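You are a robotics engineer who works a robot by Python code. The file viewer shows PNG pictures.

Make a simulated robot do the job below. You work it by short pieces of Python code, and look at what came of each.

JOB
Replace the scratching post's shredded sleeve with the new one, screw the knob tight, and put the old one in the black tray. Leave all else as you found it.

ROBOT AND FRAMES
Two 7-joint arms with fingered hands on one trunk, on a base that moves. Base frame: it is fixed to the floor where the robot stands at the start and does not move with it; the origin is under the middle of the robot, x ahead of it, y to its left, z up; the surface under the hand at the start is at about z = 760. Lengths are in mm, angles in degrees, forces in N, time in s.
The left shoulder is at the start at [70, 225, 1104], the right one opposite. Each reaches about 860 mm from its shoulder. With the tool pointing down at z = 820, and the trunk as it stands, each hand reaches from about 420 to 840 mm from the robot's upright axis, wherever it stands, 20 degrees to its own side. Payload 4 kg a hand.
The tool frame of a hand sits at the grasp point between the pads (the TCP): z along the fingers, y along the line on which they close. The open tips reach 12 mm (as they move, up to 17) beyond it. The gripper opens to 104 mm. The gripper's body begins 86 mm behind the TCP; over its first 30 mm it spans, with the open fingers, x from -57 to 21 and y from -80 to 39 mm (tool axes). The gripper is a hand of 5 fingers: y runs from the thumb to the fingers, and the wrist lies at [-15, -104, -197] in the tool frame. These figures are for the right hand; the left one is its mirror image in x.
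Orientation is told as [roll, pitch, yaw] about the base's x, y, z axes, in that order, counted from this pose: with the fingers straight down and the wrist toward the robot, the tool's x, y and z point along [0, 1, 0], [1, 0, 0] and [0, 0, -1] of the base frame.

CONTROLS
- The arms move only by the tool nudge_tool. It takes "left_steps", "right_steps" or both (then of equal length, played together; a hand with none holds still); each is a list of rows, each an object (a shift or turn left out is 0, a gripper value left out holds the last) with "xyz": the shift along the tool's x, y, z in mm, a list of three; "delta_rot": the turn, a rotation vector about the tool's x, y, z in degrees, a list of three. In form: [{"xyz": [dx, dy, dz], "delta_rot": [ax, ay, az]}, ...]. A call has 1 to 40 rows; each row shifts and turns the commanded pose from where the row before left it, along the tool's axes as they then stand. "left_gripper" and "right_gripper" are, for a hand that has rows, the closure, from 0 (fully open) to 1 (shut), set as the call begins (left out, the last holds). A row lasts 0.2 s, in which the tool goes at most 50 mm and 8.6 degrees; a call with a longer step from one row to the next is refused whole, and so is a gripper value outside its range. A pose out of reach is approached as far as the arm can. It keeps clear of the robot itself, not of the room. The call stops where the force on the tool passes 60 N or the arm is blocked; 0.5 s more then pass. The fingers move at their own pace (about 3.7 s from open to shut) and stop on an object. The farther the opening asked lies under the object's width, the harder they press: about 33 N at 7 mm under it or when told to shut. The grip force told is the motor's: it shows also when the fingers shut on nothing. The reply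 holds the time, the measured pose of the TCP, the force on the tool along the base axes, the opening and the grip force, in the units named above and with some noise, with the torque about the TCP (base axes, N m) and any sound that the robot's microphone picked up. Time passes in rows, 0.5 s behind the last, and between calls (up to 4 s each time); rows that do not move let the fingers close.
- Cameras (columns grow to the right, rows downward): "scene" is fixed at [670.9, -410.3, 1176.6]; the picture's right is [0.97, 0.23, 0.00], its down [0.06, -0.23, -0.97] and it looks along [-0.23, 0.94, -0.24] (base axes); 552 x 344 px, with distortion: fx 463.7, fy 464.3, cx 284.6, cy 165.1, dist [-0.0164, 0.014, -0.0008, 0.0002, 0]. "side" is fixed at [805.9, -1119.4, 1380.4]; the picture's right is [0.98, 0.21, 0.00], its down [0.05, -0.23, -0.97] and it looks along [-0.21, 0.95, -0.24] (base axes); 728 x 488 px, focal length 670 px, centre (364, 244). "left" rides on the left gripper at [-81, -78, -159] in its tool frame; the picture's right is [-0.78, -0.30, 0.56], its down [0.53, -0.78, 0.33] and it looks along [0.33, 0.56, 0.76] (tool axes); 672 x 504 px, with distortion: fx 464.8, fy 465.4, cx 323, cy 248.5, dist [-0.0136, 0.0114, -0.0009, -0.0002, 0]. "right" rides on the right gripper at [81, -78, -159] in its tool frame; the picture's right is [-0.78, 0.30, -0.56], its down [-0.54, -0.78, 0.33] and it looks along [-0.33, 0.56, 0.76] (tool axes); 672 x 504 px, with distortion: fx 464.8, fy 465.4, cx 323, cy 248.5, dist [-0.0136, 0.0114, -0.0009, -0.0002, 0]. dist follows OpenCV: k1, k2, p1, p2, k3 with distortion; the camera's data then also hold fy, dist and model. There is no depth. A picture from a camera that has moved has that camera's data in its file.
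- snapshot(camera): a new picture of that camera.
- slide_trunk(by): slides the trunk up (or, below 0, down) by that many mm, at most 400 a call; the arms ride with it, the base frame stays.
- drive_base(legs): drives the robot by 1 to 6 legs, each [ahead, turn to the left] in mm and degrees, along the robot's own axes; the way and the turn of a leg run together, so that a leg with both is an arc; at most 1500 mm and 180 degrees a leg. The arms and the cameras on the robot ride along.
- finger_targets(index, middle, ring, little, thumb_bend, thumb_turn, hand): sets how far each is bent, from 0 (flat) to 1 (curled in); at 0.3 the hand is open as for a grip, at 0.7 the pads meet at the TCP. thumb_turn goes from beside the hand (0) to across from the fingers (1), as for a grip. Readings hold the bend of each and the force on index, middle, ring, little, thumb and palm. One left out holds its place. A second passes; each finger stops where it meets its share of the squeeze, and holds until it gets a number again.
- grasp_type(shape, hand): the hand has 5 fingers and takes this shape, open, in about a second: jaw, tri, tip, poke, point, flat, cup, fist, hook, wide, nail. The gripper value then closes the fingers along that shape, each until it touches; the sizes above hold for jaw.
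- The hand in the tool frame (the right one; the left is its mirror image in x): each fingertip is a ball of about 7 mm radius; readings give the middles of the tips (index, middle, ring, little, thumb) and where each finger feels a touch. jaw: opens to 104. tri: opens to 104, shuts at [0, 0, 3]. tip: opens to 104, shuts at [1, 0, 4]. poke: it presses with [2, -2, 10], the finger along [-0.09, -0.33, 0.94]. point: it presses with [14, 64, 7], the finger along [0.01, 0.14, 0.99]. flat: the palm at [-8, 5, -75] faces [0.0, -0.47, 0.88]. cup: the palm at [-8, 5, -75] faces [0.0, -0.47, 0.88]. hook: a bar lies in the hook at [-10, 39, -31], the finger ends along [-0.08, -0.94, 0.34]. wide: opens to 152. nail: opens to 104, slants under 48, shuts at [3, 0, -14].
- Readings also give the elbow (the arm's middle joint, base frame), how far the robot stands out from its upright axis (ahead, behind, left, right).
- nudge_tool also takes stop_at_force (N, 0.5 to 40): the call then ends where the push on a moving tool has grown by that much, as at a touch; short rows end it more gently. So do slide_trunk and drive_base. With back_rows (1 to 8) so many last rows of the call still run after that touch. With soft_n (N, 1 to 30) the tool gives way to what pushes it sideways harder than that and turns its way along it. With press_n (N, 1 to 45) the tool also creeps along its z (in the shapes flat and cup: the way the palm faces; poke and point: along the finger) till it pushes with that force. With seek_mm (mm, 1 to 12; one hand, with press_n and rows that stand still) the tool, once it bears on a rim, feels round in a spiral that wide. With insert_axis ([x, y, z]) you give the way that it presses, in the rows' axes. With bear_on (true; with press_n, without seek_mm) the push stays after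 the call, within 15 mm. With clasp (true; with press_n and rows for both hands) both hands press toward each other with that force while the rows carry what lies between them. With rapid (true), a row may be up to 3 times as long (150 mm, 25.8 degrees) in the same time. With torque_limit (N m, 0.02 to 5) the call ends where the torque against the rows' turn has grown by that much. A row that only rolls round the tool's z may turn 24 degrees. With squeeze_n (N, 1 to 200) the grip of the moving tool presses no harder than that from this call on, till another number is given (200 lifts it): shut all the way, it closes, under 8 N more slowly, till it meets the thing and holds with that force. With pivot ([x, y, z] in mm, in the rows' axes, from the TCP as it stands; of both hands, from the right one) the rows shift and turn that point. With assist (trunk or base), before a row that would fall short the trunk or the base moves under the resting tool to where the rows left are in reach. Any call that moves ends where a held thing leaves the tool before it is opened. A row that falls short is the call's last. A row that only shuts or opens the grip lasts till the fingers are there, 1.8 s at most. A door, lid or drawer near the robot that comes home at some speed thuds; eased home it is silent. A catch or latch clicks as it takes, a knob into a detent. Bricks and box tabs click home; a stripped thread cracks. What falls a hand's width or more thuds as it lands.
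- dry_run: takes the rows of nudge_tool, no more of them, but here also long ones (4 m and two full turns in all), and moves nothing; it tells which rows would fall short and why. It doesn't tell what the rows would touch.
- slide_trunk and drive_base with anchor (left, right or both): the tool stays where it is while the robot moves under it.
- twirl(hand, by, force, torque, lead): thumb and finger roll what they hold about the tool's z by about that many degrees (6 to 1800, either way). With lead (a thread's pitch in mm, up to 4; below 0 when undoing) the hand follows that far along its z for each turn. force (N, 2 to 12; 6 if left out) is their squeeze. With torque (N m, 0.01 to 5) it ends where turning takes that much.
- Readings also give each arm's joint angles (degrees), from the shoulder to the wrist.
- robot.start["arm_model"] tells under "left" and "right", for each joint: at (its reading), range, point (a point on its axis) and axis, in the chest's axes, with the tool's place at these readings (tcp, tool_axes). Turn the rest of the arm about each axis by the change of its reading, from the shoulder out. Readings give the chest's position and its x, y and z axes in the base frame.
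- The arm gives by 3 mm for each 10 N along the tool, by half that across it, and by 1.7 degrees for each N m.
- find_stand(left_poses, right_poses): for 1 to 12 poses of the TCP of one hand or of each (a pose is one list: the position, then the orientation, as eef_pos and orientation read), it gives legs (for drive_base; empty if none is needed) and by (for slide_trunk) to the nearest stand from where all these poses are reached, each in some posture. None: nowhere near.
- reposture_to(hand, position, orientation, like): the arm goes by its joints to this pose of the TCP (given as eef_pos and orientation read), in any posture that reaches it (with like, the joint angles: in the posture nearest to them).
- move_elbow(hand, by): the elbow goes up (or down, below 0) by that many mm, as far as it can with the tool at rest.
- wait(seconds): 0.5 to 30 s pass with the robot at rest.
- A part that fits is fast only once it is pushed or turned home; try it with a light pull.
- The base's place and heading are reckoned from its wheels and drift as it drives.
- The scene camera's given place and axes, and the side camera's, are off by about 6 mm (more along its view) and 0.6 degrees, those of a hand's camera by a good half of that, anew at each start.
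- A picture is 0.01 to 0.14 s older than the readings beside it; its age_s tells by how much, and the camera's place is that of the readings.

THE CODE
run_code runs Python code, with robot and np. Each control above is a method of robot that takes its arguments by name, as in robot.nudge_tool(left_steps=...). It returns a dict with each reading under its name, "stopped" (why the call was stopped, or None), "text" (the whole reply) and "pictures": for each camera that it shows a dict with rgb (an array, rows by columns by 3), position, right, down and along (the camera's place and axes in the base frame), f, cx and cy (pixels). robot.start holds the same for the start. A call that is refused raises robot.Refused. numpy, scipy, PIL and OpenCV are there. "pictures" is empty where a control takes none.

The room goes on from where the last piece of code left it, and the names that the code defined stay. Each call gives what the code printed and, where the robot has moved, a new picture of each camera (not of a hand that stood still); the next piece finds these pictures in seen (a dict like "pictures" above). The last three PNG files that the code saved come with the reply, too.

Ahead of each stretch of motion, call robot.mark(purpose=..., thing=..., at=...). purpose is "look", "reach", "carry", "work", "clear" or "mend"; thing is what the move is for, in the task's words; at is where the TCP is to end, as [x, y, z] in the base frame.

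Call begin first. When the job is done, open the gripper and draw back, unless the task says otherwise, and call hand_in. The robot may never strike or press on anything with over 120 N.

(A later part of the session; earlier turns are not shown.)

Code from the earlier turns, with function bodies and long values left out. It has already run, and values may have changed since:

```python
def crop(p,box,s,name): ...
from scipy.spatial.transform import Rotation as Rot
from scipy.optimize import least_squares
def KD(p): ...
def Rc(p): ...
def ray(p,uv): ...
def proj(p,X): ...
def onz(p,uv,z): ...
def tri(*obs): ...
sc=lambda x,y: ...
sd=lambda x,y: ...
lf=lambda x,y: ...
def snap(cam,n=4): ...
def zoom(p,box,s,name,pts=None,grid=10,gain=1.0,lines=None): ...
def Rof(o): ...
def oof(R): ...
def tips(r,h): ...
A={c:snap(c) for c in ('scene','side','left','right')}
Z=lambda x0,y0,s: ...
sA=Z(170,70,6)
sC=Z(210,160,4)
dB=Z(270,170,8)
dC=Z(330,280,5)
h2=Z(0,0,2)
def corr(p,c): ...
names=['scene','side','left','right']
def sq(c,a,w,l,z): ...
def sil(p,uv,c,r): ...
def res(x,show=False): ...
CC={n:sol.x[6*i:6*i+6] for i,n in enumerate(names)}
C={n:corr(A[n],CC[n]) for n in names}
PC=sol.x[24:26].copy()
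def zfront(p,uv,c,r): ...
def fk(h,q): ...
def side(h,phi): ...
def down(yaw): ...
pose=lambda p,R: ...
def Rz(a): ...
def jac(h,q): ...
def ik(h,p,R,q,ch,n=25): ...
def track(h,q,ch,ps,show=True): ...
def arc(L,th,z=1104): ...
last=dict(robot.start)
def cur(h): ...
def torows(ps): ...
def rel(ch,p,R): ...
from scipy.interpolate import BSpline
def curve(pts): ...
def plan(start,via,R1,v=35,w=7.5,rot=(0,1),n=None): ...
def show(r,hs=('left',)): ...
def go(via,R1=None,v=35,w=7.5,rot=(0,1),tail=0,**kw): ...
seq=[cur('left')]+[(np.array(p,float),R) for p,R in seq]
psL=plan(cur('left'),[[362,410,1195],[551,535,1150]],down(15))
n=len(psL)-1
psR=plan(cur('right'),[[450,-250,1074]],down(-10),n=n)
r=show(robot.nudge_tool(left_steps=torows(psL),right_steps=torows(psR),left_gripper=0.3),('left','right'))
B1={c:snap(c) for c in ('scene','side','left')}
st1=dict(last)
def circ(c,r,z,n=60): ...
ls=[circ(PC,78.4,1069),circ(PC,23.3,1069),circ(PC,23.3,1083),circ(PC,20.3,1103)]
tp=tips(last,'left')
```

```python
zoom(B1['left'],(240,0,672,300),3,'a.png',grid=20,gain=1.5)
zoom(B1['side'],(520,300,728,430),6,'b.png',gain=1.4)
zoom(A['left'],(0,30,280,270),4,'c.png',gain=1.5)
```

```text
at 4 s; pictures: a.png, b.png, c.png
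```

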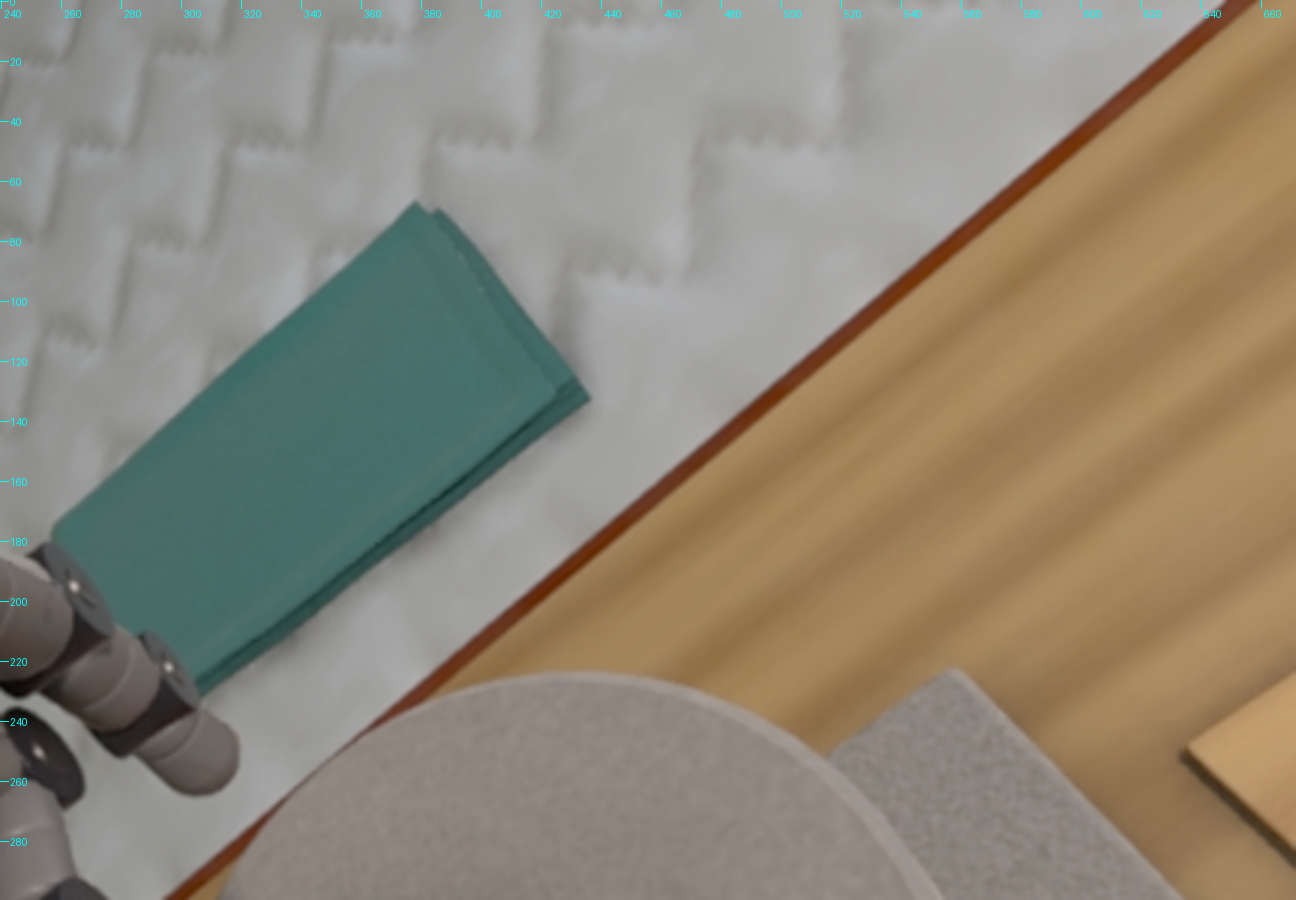

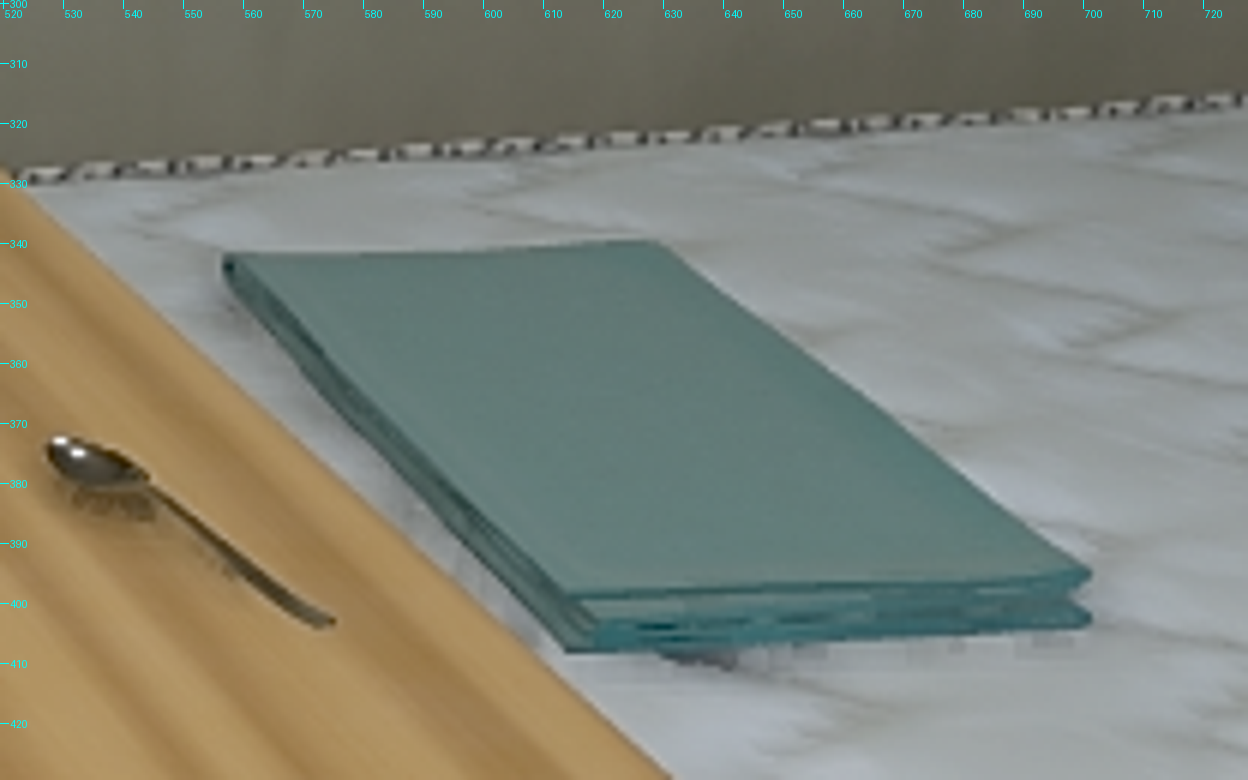

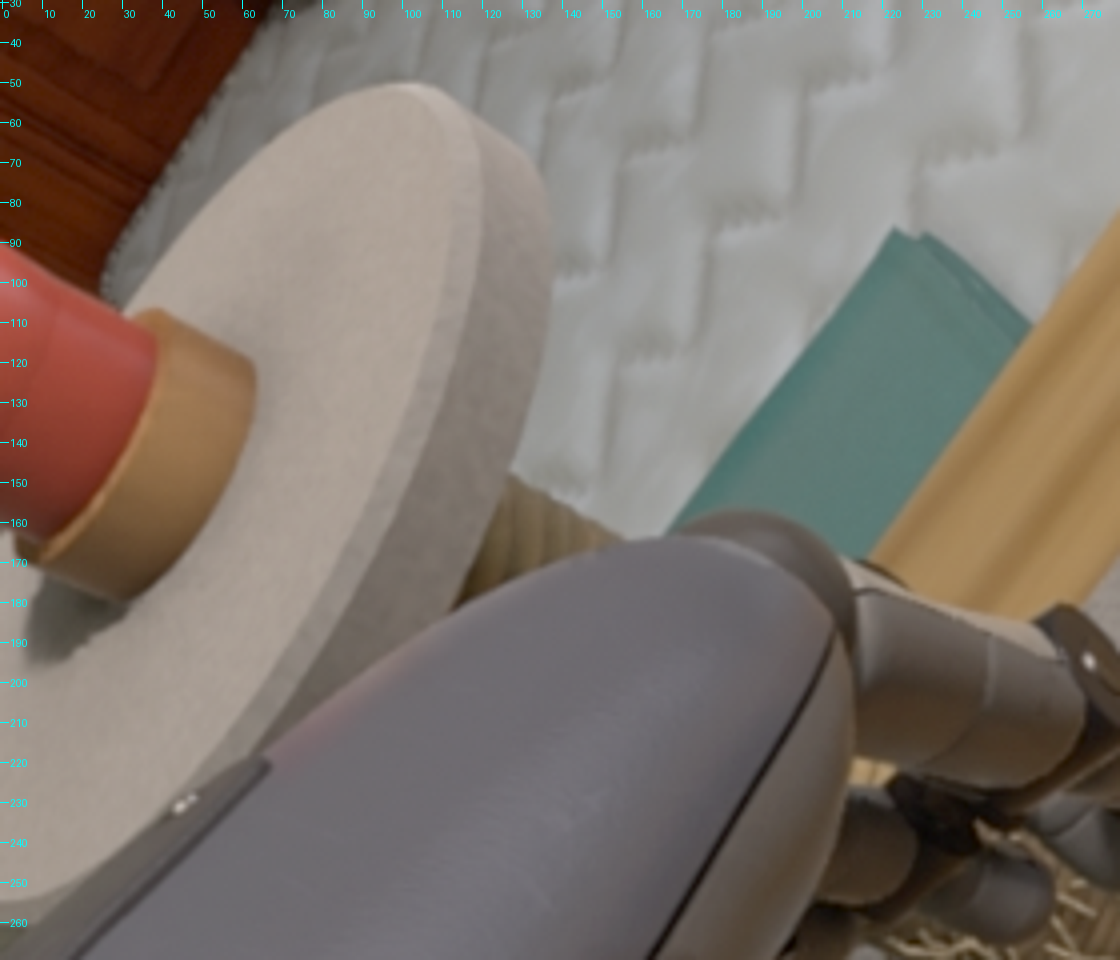

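```python
l1=Z(240,0,3); l2=Z(260,200,4); l0=Z(0,30,4); dT=Z(520,300,6); sK=Z(290,35,12); dK=Z(360,150,12)
V={'scene':('scene',A['scene']),'side':('side',A['side']),'left':('left',A['left']),'right':('right',A['right']),'left1':('left',B1['left'])}
par=dict(scene=np.zeros(6),side=np.zeros(6),left=np.zeros(6),right=np.zeros(6),pc=[551,535],bc=[551,535],ba=[.36],bw=[277],bz=[782],wc=[624,271],wa=[.37],ww=[197],wz=[766],N=[624,271,903],r=[28.5],
  kc=[551,535,1103],kr=[20.3],plc=[551,535],plr=[78],plz=[1069],hr=[23],tipd=[2.])
def tipv(st,h,i,g): return tips(st,h)[i]-Rof(st[h+'_orientation'])[:,2]*g['tipd'][0]
S0=robot.start
def circ_res(p,uv,c,r,z):
    q=proj(p,circ(c,r,z,361)); d=np.linalg.norm(q-uv,axis=1); i=min(max(d.argmin(),1),359); t=q[i+1]-q[i-1]; t/=np.linalg.norm(t); w=np.array(uv)-q[i]; return t[0]*w[1]-t[1]*w[0]
def sph_res(p,uv,c,r):
    o,d=ray(p,uv); return (np.linalg.norm(np.cross(c-o,d))-r)/((c-o)@d)*p['f']
extra=[]
def resid(g,show=False):
    C={n:corr(p,g[c]) for n,(c,p) in V.items()}
    B=sq(g['bc'],g['ba'][0],g['bw'][0],g['bw'][0],g['bz'][0]); W=sq(g['wc'],g['wa'][0],g['ww'][0],g['ww'][0],g['wz'][0]); N=g['N']; r=g['r'][0]; pc=g['pc']
    ob=[('scene',sC(274,420),B['nl'],1),('scene',sC(838,381),B['nr'],1),('scene',sC(227,214),B['fl'],1),('scene',sC(665,193),B['fr'],1),
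     ('side',dC(130,274),B['nl'],1),('side',dC(686,243),B['nr'],1),('side',dC(67,92),B['fl'],1),('side',dC(546,71),B['fr'],1),
     ('left',h2(941,490),B['nl'],1.5),('left',h2(621,261),B['nr'],1),('left1',l1(954,665),B['nr'],1),('left1',l1(1184,747),W['fr'],.7),
     ('scene',sC(313,486),W['fl'],.7),('scene',sC(734,456),W['fr'],.7),('scene',sC(924,711),W['nr'],.7),
     ('side',dC(167,333),W['fl'],.7),('side',dC(572,309),W['fr'],.7),('side',dC(699,484),W['nr'],.7),('side',dC(236,511),W['nl'],.7),
     ('left',h2(979,421),W['fl'],.7),('left',h2(729,267),W['fr'],.7),('left',h2(1267,77),W['nl'],.7),('right',h2(78,319),W['nr'],.7),
     ('scene',sC(598,272),N,.5),('side',dC(426,116),N,.5),
     ('scene',sA(126,374),tipv(S0,'left',4,g),1),('scene',sA(525,510),tipv(S0,'right',4,g),2),('scene',sA(1225,577),tipv(S0,'right',1,g),2),('scene',sA(468,394),tipv(S0,'left',0,g),1),
     ('side',dB(131,495),tipv(S0,'left',4,g),1),('side',dB(635,678),tipv(S0,'right',4,g),1),('side',dB(1143,728),tipv(S0,'right',1,g),1),('side',dB(502,519),tipv(S0,'left',0,g),1),
     ('scene',sK(312,348),tipv(st1,'left',4,g),.5),('scene',sK(843,350),tipv(st1,'left',0,g),.5),('side',dK(304,316),tipv(st1,'left',4,g),.5),('side',dK(731,318),tipv(st1,'left',0,g),.5),
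     ('left1',l2(186,208),tipv(st1,'left',0,g),4),('right',h2(682,442),tipv(S0,'right',0,g),4)]
    e=[]
    for c,uv,X,s in ob:
        d=(proj(C[c],X)[0]-uv); e+=list(d/s)
        if show and abs(d/s).max()>1.3: print(c,np.round(uv),d)
    hr=g['hr'][0];plr=g['plr'][0];plc=g['plc']
    ss=[('scene',sC(524,290),N[:2],r),('scene',sC(671,290),N[:2],r),('scene',sC(517,575),N[:2],r),('scene',sC(661,575),N[:2],r),
     ('side',dC(360,125),N[:2],r),('side',dC(490,125),N[:2],r),('side',dC(356,395),N[:2],r),('side',dC(485,395),N[:2],r),
     ('left',h2(806,55),N[:2],r),('left',h2(900,207),N[:2],r),('left',h2(943,8),N[:2],r),('left',h2(1005,145),N[:2],r),
     ('scene',sA(919,290),pc,r),('scene',sA(913,600),pc,r),('scene',sA(1076,600),pc,r),('scene',sA(1082,400),pc,r),
     ('side',dB(970,560),pc,r),('side',dB(968,740),pc,r),('side',dB(1149,400),pc,r),('left',l0(520,477),pc,r),('left',l0(610,533),pc,r),
     ('side',dK(405,630),plc,hr),('side',dK(624,630),plc,hr),('scene',sK(431,750),plc,hr),('scene',sK(711,750),plc,hr),('left',l0(205,334),plc,hr),('left',l0(70,584),plc,hr),
     ('side',dK(133,705),plc,plr),('side',dK(891,710),plc,plr),('scene',sK(103,850),plc,plr),('scene',sK(1046,850),plc,plr),('left',l0(495,125),plc,plr)]
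    for c,uv,cc,rr in ss:
        d=sil(C[c],uv,cc,rr); e.append(d/.6)
        if show and abs(d)>.8: print('sil',c,np.round(uv),round(d,2))
    for c,uv in [('left1',l2(*a)) for a in [(293,590),(470,419),(340,472),(310,668),(400,432)]]+[('scene',sK(*a)) for a in [(575,470),(452,590),(696,590)]]+[('side',dK(*a)) for a in [(517,410),(420,505),(613,505)]]:
        d=sph_res(C[c],uv,g['kc'],g['kr'][0]); e.append(d/.5)
        if show and abs(d)>.6: print('sph',c,np.round(uv),round(d,2))
    for c,uv in [('left1',l2(*a)) for a in [(690,95),(1020,207),(1264,720),(330,235),(190,435),(1120,1120),(1200,430)]]+[('left',l0(*a)) for a in [(405,82),(200,213),(300,122),(480,200),(350,610)]]:
        d=circ_res(C[c],uv,plc,plr-.5,g['plz'][0]-1); e.append(d/1.5)
        if show and abs(d)>1.5: print('circ',c,np.round(uv),round(d,2))
    for obs in ([('side',dT(333,622)),('right',h2(397,165))],[('side',dT(223,254)),('scene',sC(1141,388))],[('side',dC(716,31)),('scene',sC(802,152))],
        [('side',dT(1091,570)),('left',l0(895,227)),('left1',l1(416,201))],[('side',dT(655,240)),('left1',l1(52,527))],[('side',dT(568,653)),('left1',l1(591,399))]):
        rs=[ray(C[c],uv) for c,uv in obs];M=[np.eye(3)-np.outer(d,d) for o,d in rs]
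        X=np.linalg.solve(sum(M),sum(m@o for m,(o,d) in zip(M,rs)))
        ee=np.array([(proj(C[c],X)[0]-uv) for c,uv in obs]).ravel(); e+=list(ee/.8)
        if show: print('free',X,ee)
    for i,n in enumerate(names):
        k=1 if i<2 else .55
        e+=list(g[n][:3]/(np.array([3.5,3.5,6])*k))+list(g[n][3:]/(.4*k))
    e+=list((g['bc']-pc)/1.5)+list((g['kc'][:2]-pc)/1)+list((plc-pc)/1)+[(g['tipd'][0]-2)/1.5]
    for f in extra: e+=list(f(g,C,show))
    return np.array(e)
def solve():
    global par,C,CC
    ks=list(par); ix=np.cumsum([0]+[len(par[k]) for k in ks]); un=lambda x:{k:x[ix[i]:ix[i+1]] for i,k in enumerate(ks)}
    s=least_squares(lambda x:resid(un(x)),np.concatenate([np.array(par[k],float) for k in ks]),max_nfev=25)
    par=un(s.x); resid(par,True); sd_=un(np.sqrt(np.diag(np.linalg.inv(s.jac.T@s.jac))))
    print('chi2',2*s.cost,len(s.fun)-len(s.x))
    for k in ks: print(k,par[k],'+-',sd_[k])
    CC={n:par[n] for n in names}; C={n:corr(p,par[c]) for n,(c,p) in V.items()}
solve()
```

```text
circ left [ 87. 182.] 1.57
free [960.9  141.46 763.87] [ 0.06 -0.09 -0.09  0.17]
free [ 994.22 1030.76  541.22] [-0.09  0.13  0.05 -0.13]
free [720.78 878.34 764.34] [ 0.   -0.18 -0.04  0.2 ]
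free [1353.09  702.95  548.97] [-0.21  0.28 -0.05 -0.53 -0.3   0.32]
free [1226.06 1081.85  549.83] [ 0.07 -0.12  0.12  0.17]
free [1118.63  615.6   527.57] [-0.01 -0.03  0.02  0.05]
chi2 38.40245900940863 140
scene [-2.64 -0.84 -5.05  0.29  0.04 -0.43] +- [1.75 1.89 2.15 0.12 0.12 0.11]
side [ 1.62 -0.97 -5.22  0.23 -0.07 -0.02] +- [2.4  2.5  3.58 0.09 0.09 0.11]
left [-1.3   2.56 -0.37 -0.16  0.33 -0.31] +- [1.13 1.03 1.48 0.12 0.11 0.08]
right [ 0.01  0.86  0.46  0.07  0.01 -0.  ] +- [1.4  1.32 2.61 0.17 0.18 0.19]
pc [550.62 537.24] +- [0.65 1.13]
bc [550.13 536.96] +- [0.92 1.42]
ba [0.35] +- [0.]
bw [278.23] +- [1.21]
bz [783.5] +- [1.65]
wc [621.97 269.85] +- [0.85 1.35]
wa [0.36] +- [0.]
ww [198.06] +- [0.46]
wz [767.86] +- [1.48]
N [622.75 270.08 904.89] +- [0.73 1.37 1.46]
r [28.74] +- [0.22]
kc [ 551.44  537.29 1105.72] +- [0.59 1.15 1.54]
kr [20.91] +- [0.38]
plc [550.73 537.07] +- [0.6 1.1]
plr [80.66] +- [0.34]
plz [1069.58] +- [1.54]
hr [23.66] +- [0.31]
tipd [1.77] +- [1.16]
at 4 s; pictures: none, as the robot has not moved
```

```python
PC=np.array([551.0,537.2]); NC=par['N'][:2].copy()
r=go([[551.2,537.3,1099]],down(15),v=15,left_gripper=0.5)
k0={c:snap(c,2) for c in ('scene','side','left')}
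zoom(corr(k0['left'],CC['left']),(200,200,460,440),4,'a.png',tips(last,'left'),gain=1.4)
zoom(corr(k0['scene'],CC['scene']),(290,35,390,125),10,'b.png',tips(last,'left'),gain=1.4)
```

```text
t 5.4 stopped: None
   eef_pos=[552.7, 537.2, 1099.7] orientation=[0.1, 0.1, 14.8] contact_force=[-0.4, -0.1, -1.0] wrist_torque=[-0.01, -0.01, -0.01] width=52.3 gripper_force=0.0 finger forces=[0.0, 0.0, 0.0, 0.1, 0.1, 0.0] joint angles=[-26.2, 113.1, 37.7, 79.0, 97.1, -67.6, 19.3] elbow=[144.0, 522.2, 1221.9]
  * left joints allow a turn about the tool's z of : [70.0, -110.0]
at 5 s; pictures: scene, left, side, a.png, b.png
```

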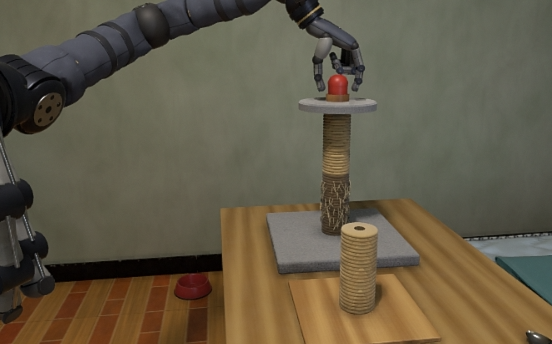

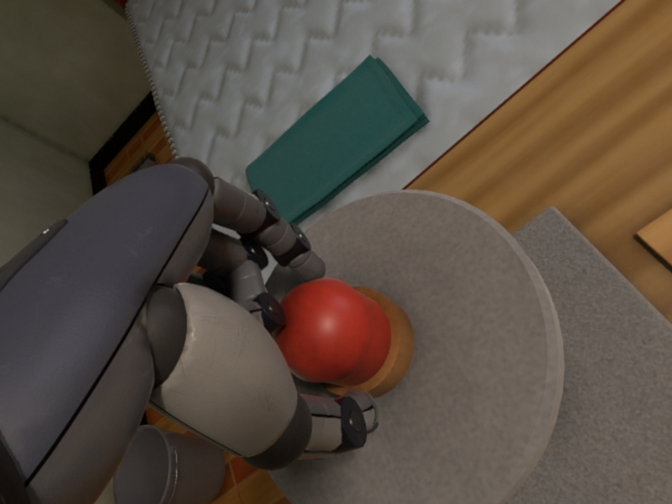

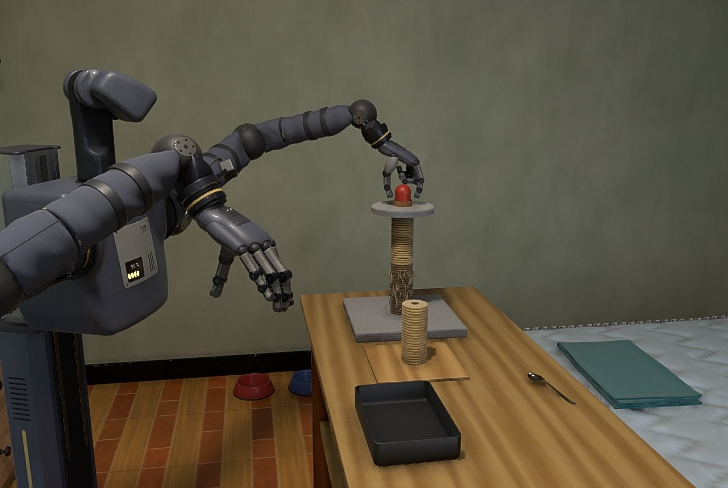

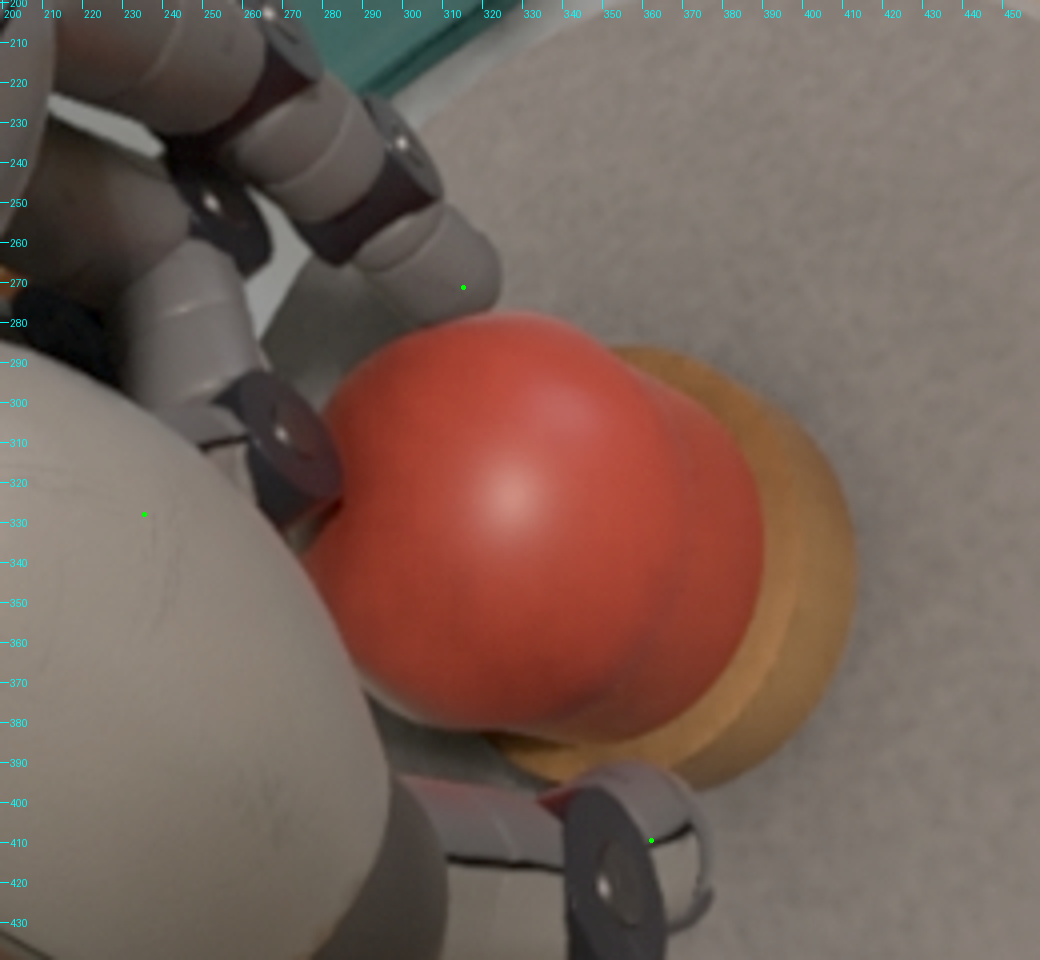

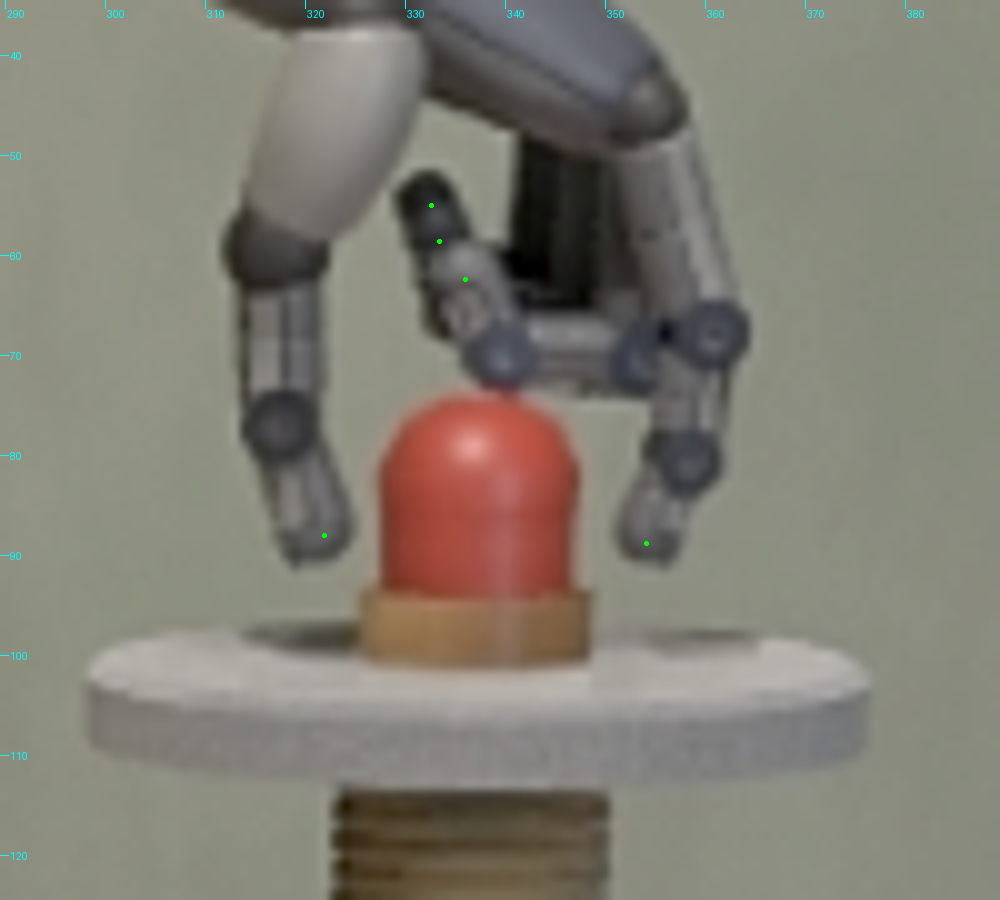

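```python
def dl(d,n=1,tail=0,**kw):
    R=cur('left')[1]; rows=[dict(xyz=[float(v) for v in R.T@np.array(d,float)/n])]*n+[{}]*tail
    return show(robot.nudge_tool(left_steps=rows,**kw))
dl([-1.2,0,2],1,left_gripper=0.56)
robot.mark(purpose='work',thing='knob',at=[551,537,1104])
r=show(robot.twirl(hand='left',by=-360,force=10,lead=-3)); print(r['text'])
k1={c:snap(c,2) for c in ('scene','side','left')}
zoom(corr(k1['scene'],CC['scene']),(290,35,390,125),10,'b.png',tips(last,'left'),gain=1.4)
```

```text
t 6.1 stopped: None
   eef_pos=[551.4, 537.2, 1102.0] orientation=[0.1, 0.1, 14.8] contact_force=[-1.3, -0.6, -0.2] wrist_torque=[-0.03, 0.02, 0.01] width=43.7 gripper_force=0.1 finger forces=[0.0, 0.1, 0.1, 0.0, 0.0, 0.1] joint angles=[-25.8, 113.0, 37.7, 79.0, 97.1, -68.0, 19.2] elbow=[144.6, 524.7, 1223.0]
  * left joints allow a turn about the tool's z of : [80.0, -110.0]
t 43.5 stopped: None
   eef_pos=[551.1, 534.9, 1104.7] orientation=[-0.5, 0.2, 74.8] contact_force=[0.0, 0.0, -0.2] wrist_torque=[-0.05, 0.04, -0.02] width=46.8 gripper_force=0.1 finger forces=[0.0, 0.0, 0.0, 0.1, 0.2, 0.1] joint angles=[-28.3, 134.1, 23.4, 76.9, 93.1, -82.3, 84.3] elbow=[195.6, 457.0, 1298.5]
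  * left_mean force : [0.47, -0.02, -0.66]
  * right_mean force : [0.28, 0.05, 0.13]
  * fingers rolled : -360.0
  * strokes : 5
clock: 43.5
left_eef_pos: [551.1, 534.9, 1104.7]
left_orientation: [-0.5, 0.2, 74.8]
left_contact_force: [0.0, 0.0, -0.2]
left_mean force: [0.47, -0.02, -0.66]
left_wrist_torque: [-0.05, 0.04, -0.02]
left_width: 46.8
left_gripper_force: 0.1
left_shape: tip
left_bend: [0.52, 0.93, 0.97, 0.97, 0.53, 1.0]
left_finger forces: [0.0, 0.0, 0.0, 0.1, 0.2, 0.1]
left_fingertips: [[0.2, 30.3, 4.5], [9.0, -2.2, -47.3], [24.7, -7.7, -57.8], [35.9, -8.6, -63.2], [0.0, -29.9, 2.7]]
left_joint angles: [-28.3, 134.1, 23.4, 76.9, 93.1, -82.3, 84.3]
left_elbow: [195.6, 457.0, 1298.5]
right_eef_pos: [450.8, -252.3, 1073.6]
right_orientation: [-0.1, 0.1, -9.8]
right_contact_force: [0.5, 0.6, 0.2]
right_mean force: [0.28, 0.05, 0.13]
right_wrist_torque: [0.01, 0.0, 0.01]
right_width: 103.7
right_gripper_force: 0.0
right_shape: jaw
right_bend: [0.3, 0.3, 0.3, 0.3, 0.3, 0.97]
right_finger forces: [0.0, 0.1, 0.1, 0.0, 0.1, 0.1]
right_fingertips: [[5.7, 58.0, 2.9], [-11.0, 58.7, 3.7], [-27.9, 59.8, -0.2], [-43.6, 57.1, -18.7], [-0.1, -59.0, 2.4]]
right_joint angles: [104.6, 63.0, -71.0, 126.7, -101.0, 100.5, -111.0]
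right_elbow: [227.3, -511.5, 1152.6]
trunk travel left (down, up): [-599.0, 341.0]
robot x, y, heading: [1.3, -2.9, -0.1]
stands out: [584.0, 270.0, 587.0, 581.0]
chest position: [0.2, -0.6, 1104.4]
chest axes: [[1.0, 0.0, -0.0002], [0.0, 1.0, 0.0], [0.0002, 0.0, 1.0]]
fingers rolled: -360.0
strokes: 5
at 44 s; pictures: scene, left, side, b.png
```

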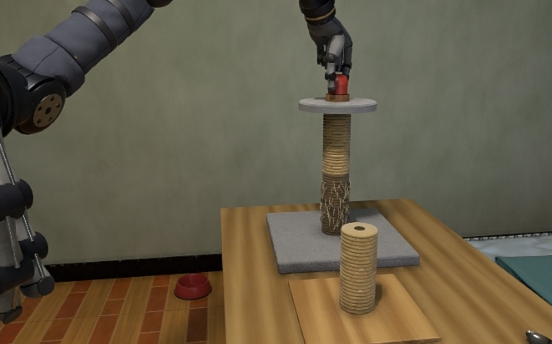

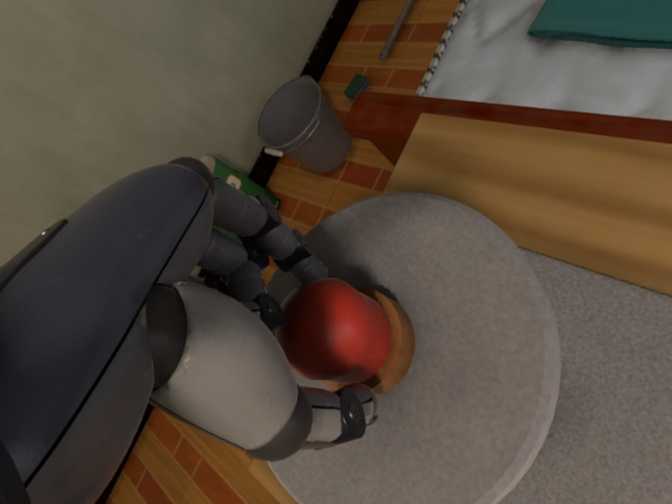

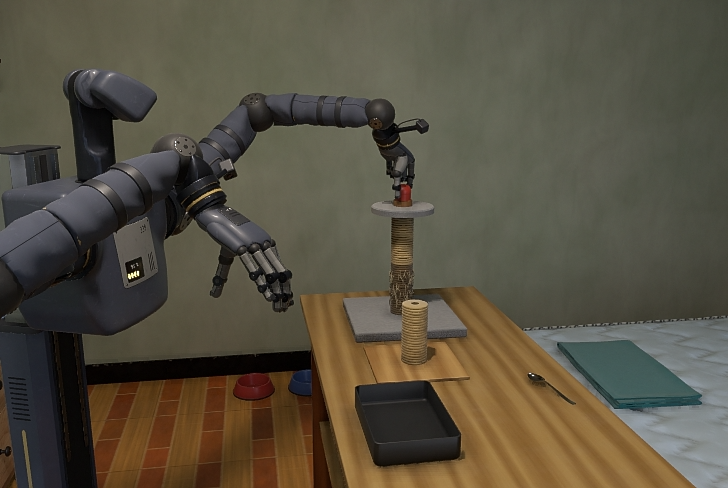

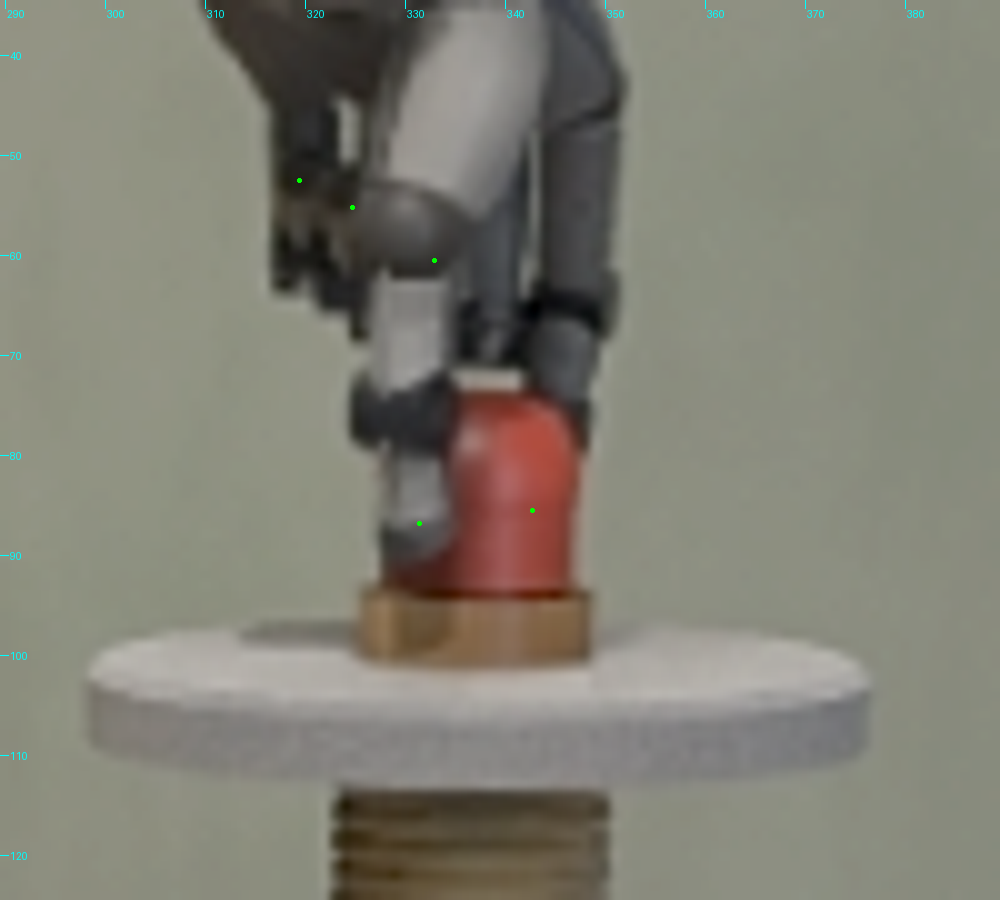

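```python
def red(p): a=p['rgb'].astype(float); return a[...,0]-a[...,1]
for nm,k in (('B1',B1),('k0',k0),('k1',k1)):
    print(nm,'scene',k['scene']['rgb'][70:78,336:340,1].mean(1).round(), k['scene']['rgb'][90:98,338:344,1].mean(1).round())
    print(nm,'side',k['side']['rgb'][181:188,402:405,1].mean(1).round())
def sphfit(p,uvs,r=20.9):
    return least_squares(lambda c:[sph_res(p,uv,c,r) for uv in uvs],np.r_[PC,1106]).x
ls=[circ(PC,80.2,1068.6),circ(PC,23.7,1070),circ(PC,23.7,1084.5),circ(PC,20.3,1085)]
zoom(corr(k1['left'],CC['left']),(240,180,580,504),4,'a.png',tips(last,'left'),lines=ls,gain=1.5)
zoom(corr(k0['left'],CC['left']),(240,180,580,504),4,'b.png',lines=ls,gain=1.5)
d=np.abs(k1['scene']['rgb'].astype(float)-k0['scene']['rgb']).clip(0,60)*4
zoom(dict(rgb=d),(250,60,450,300),4,'c.png')
```

```text
B1 scene [119. 118. 118. 113.  94.  64.  62.  74.] [55. 54. 52. 53. 57. 77. 77. 78.]
B1 side [105. 105. 102.  84.  53.  54.  67.]
k0 scene [49. 50. 55. 68. 84. 61. 60. 74.] [56. 54. 52. 54. 56. 76. 76. 76.]
k0 side [32. 37. 41. 60. 51. 52. 65.]
k1 scene [ 27.  42. 104. 103.  34.  27.  35.  49.] [49. 49. 50. 55. 24. 67. 76. 74.]
k1 side [ 55. 109. 120.  34.  25.  28.  56.]
at 44 s; pictures: a.png, b.png, c.png
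```

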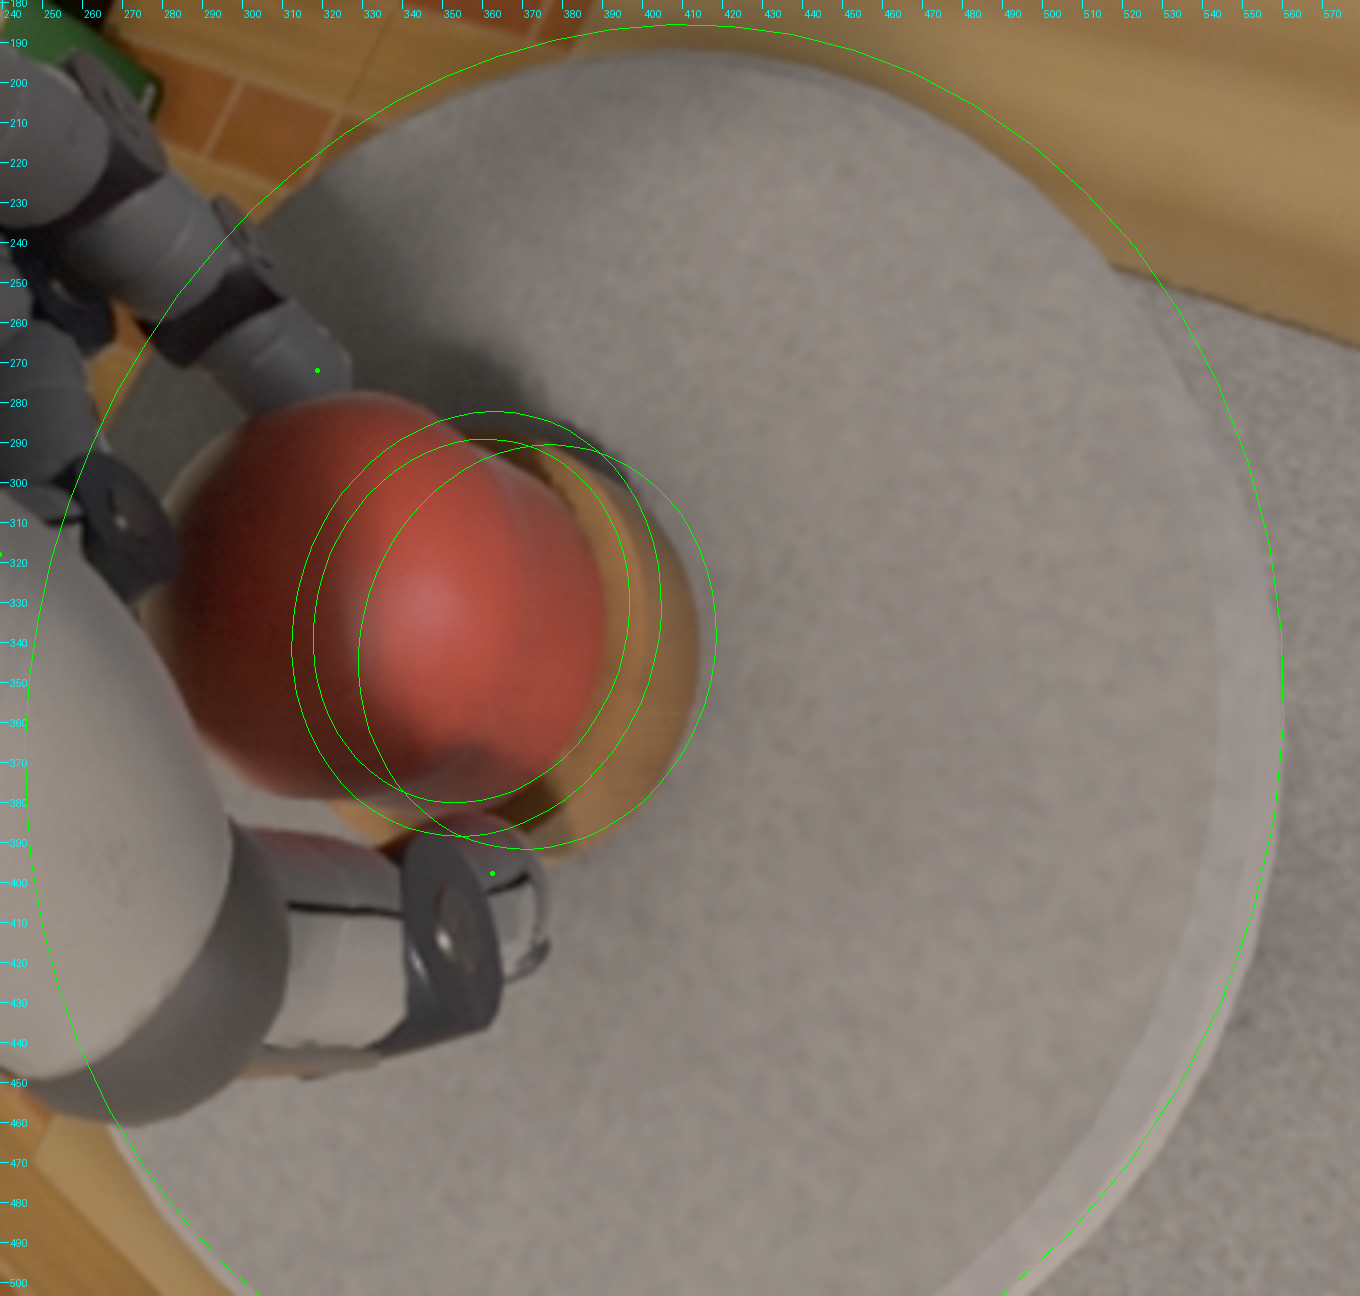

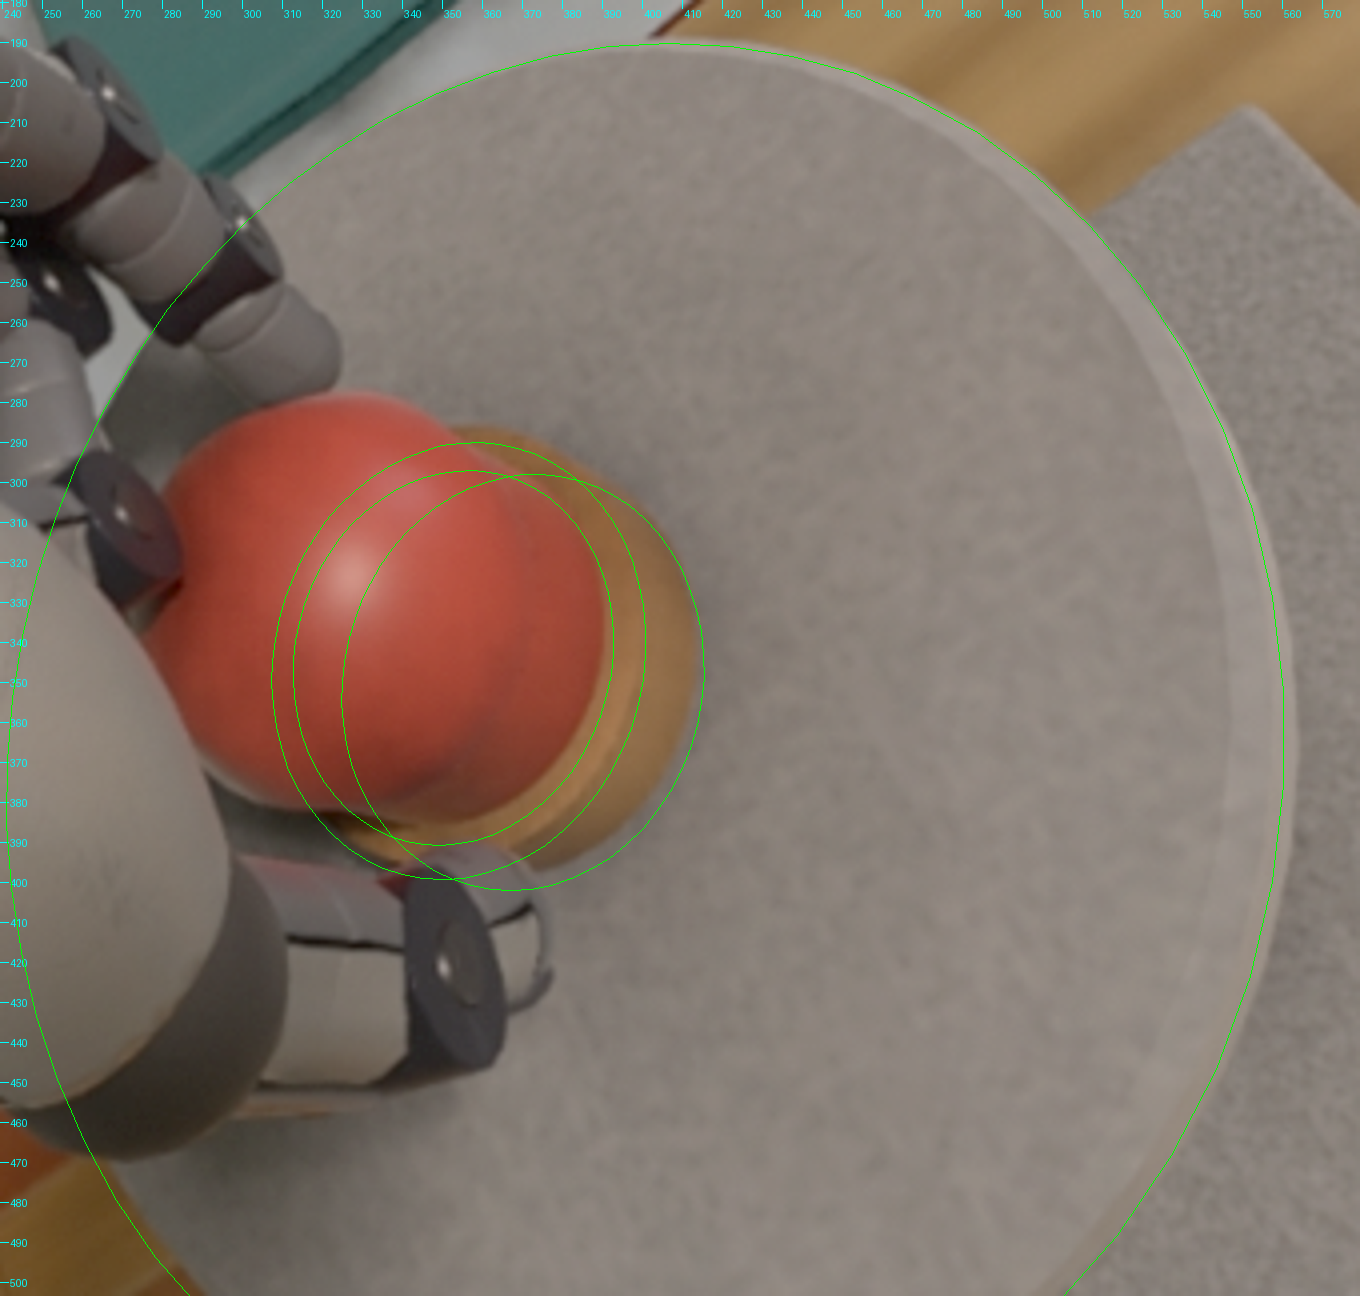

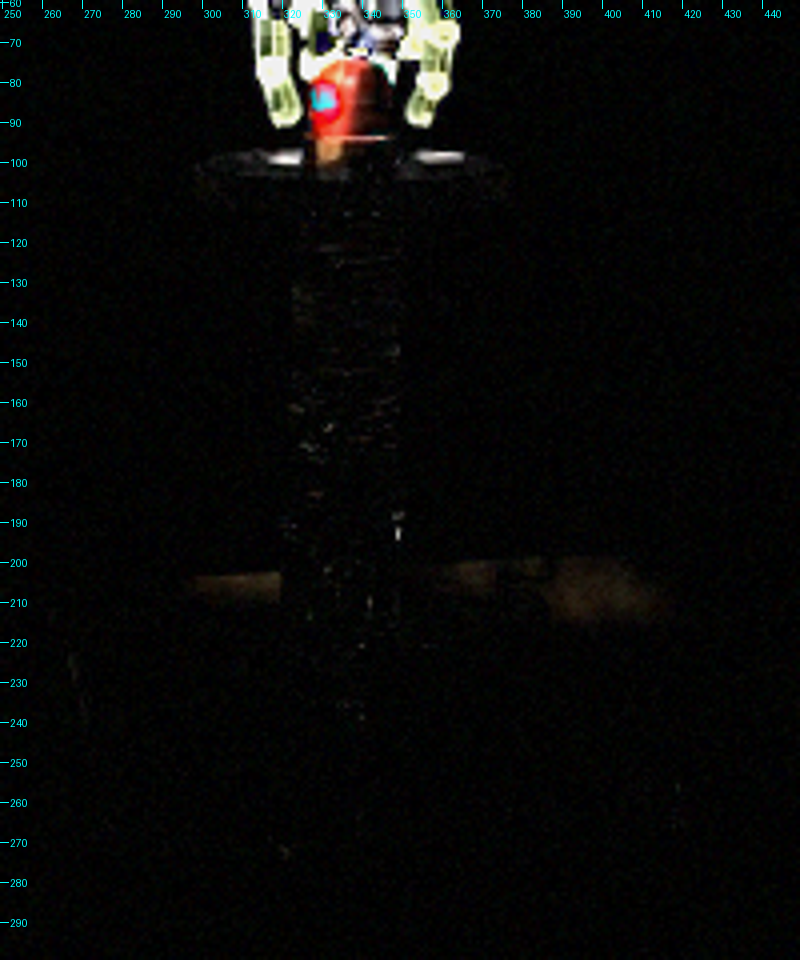

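```python
robot.mark(purpose='work',thing='knob',at=[551,537,1109])
r=show(robot.twirl(hand='left',by=-1080,force=8,lead=-1.5))
k2={c:snap(c,2) for c in ('scene','side','left')}
zoom(corr(k2['scene'],CC['scene']),(290,35,390,125),10,'b.png',tips(last,'left'),gain=1.4)
```

```text
t 108.5 stopped: None
   eef_pos=[550.2, 536.0, 1106.2] orientation=[-0.9, -0.1, 105.1] contact_force=[0.9, 0.0, -0.6] wrist_torque=[0.03, 0.0, 0.02] width=46.1 gripper_force=0.0 finger forces=[0.1, 0.0, 0.1, 0.0, 0.0, 0.0] joint angles=[-38.8, 141.7, 26.2, 62.5, 98.7, -97.7, 104.4] elbow=[249.5, 423.0, 1299.0]
  * left_mean force : [0.3, 0.31, 0.21]
  * right_mean force : [-0.12, 0.17, -0.2]
  * fingers rolled : -570.0
  * strokes : 7
at 109 s; pictures: scene, left, side, b.png
```

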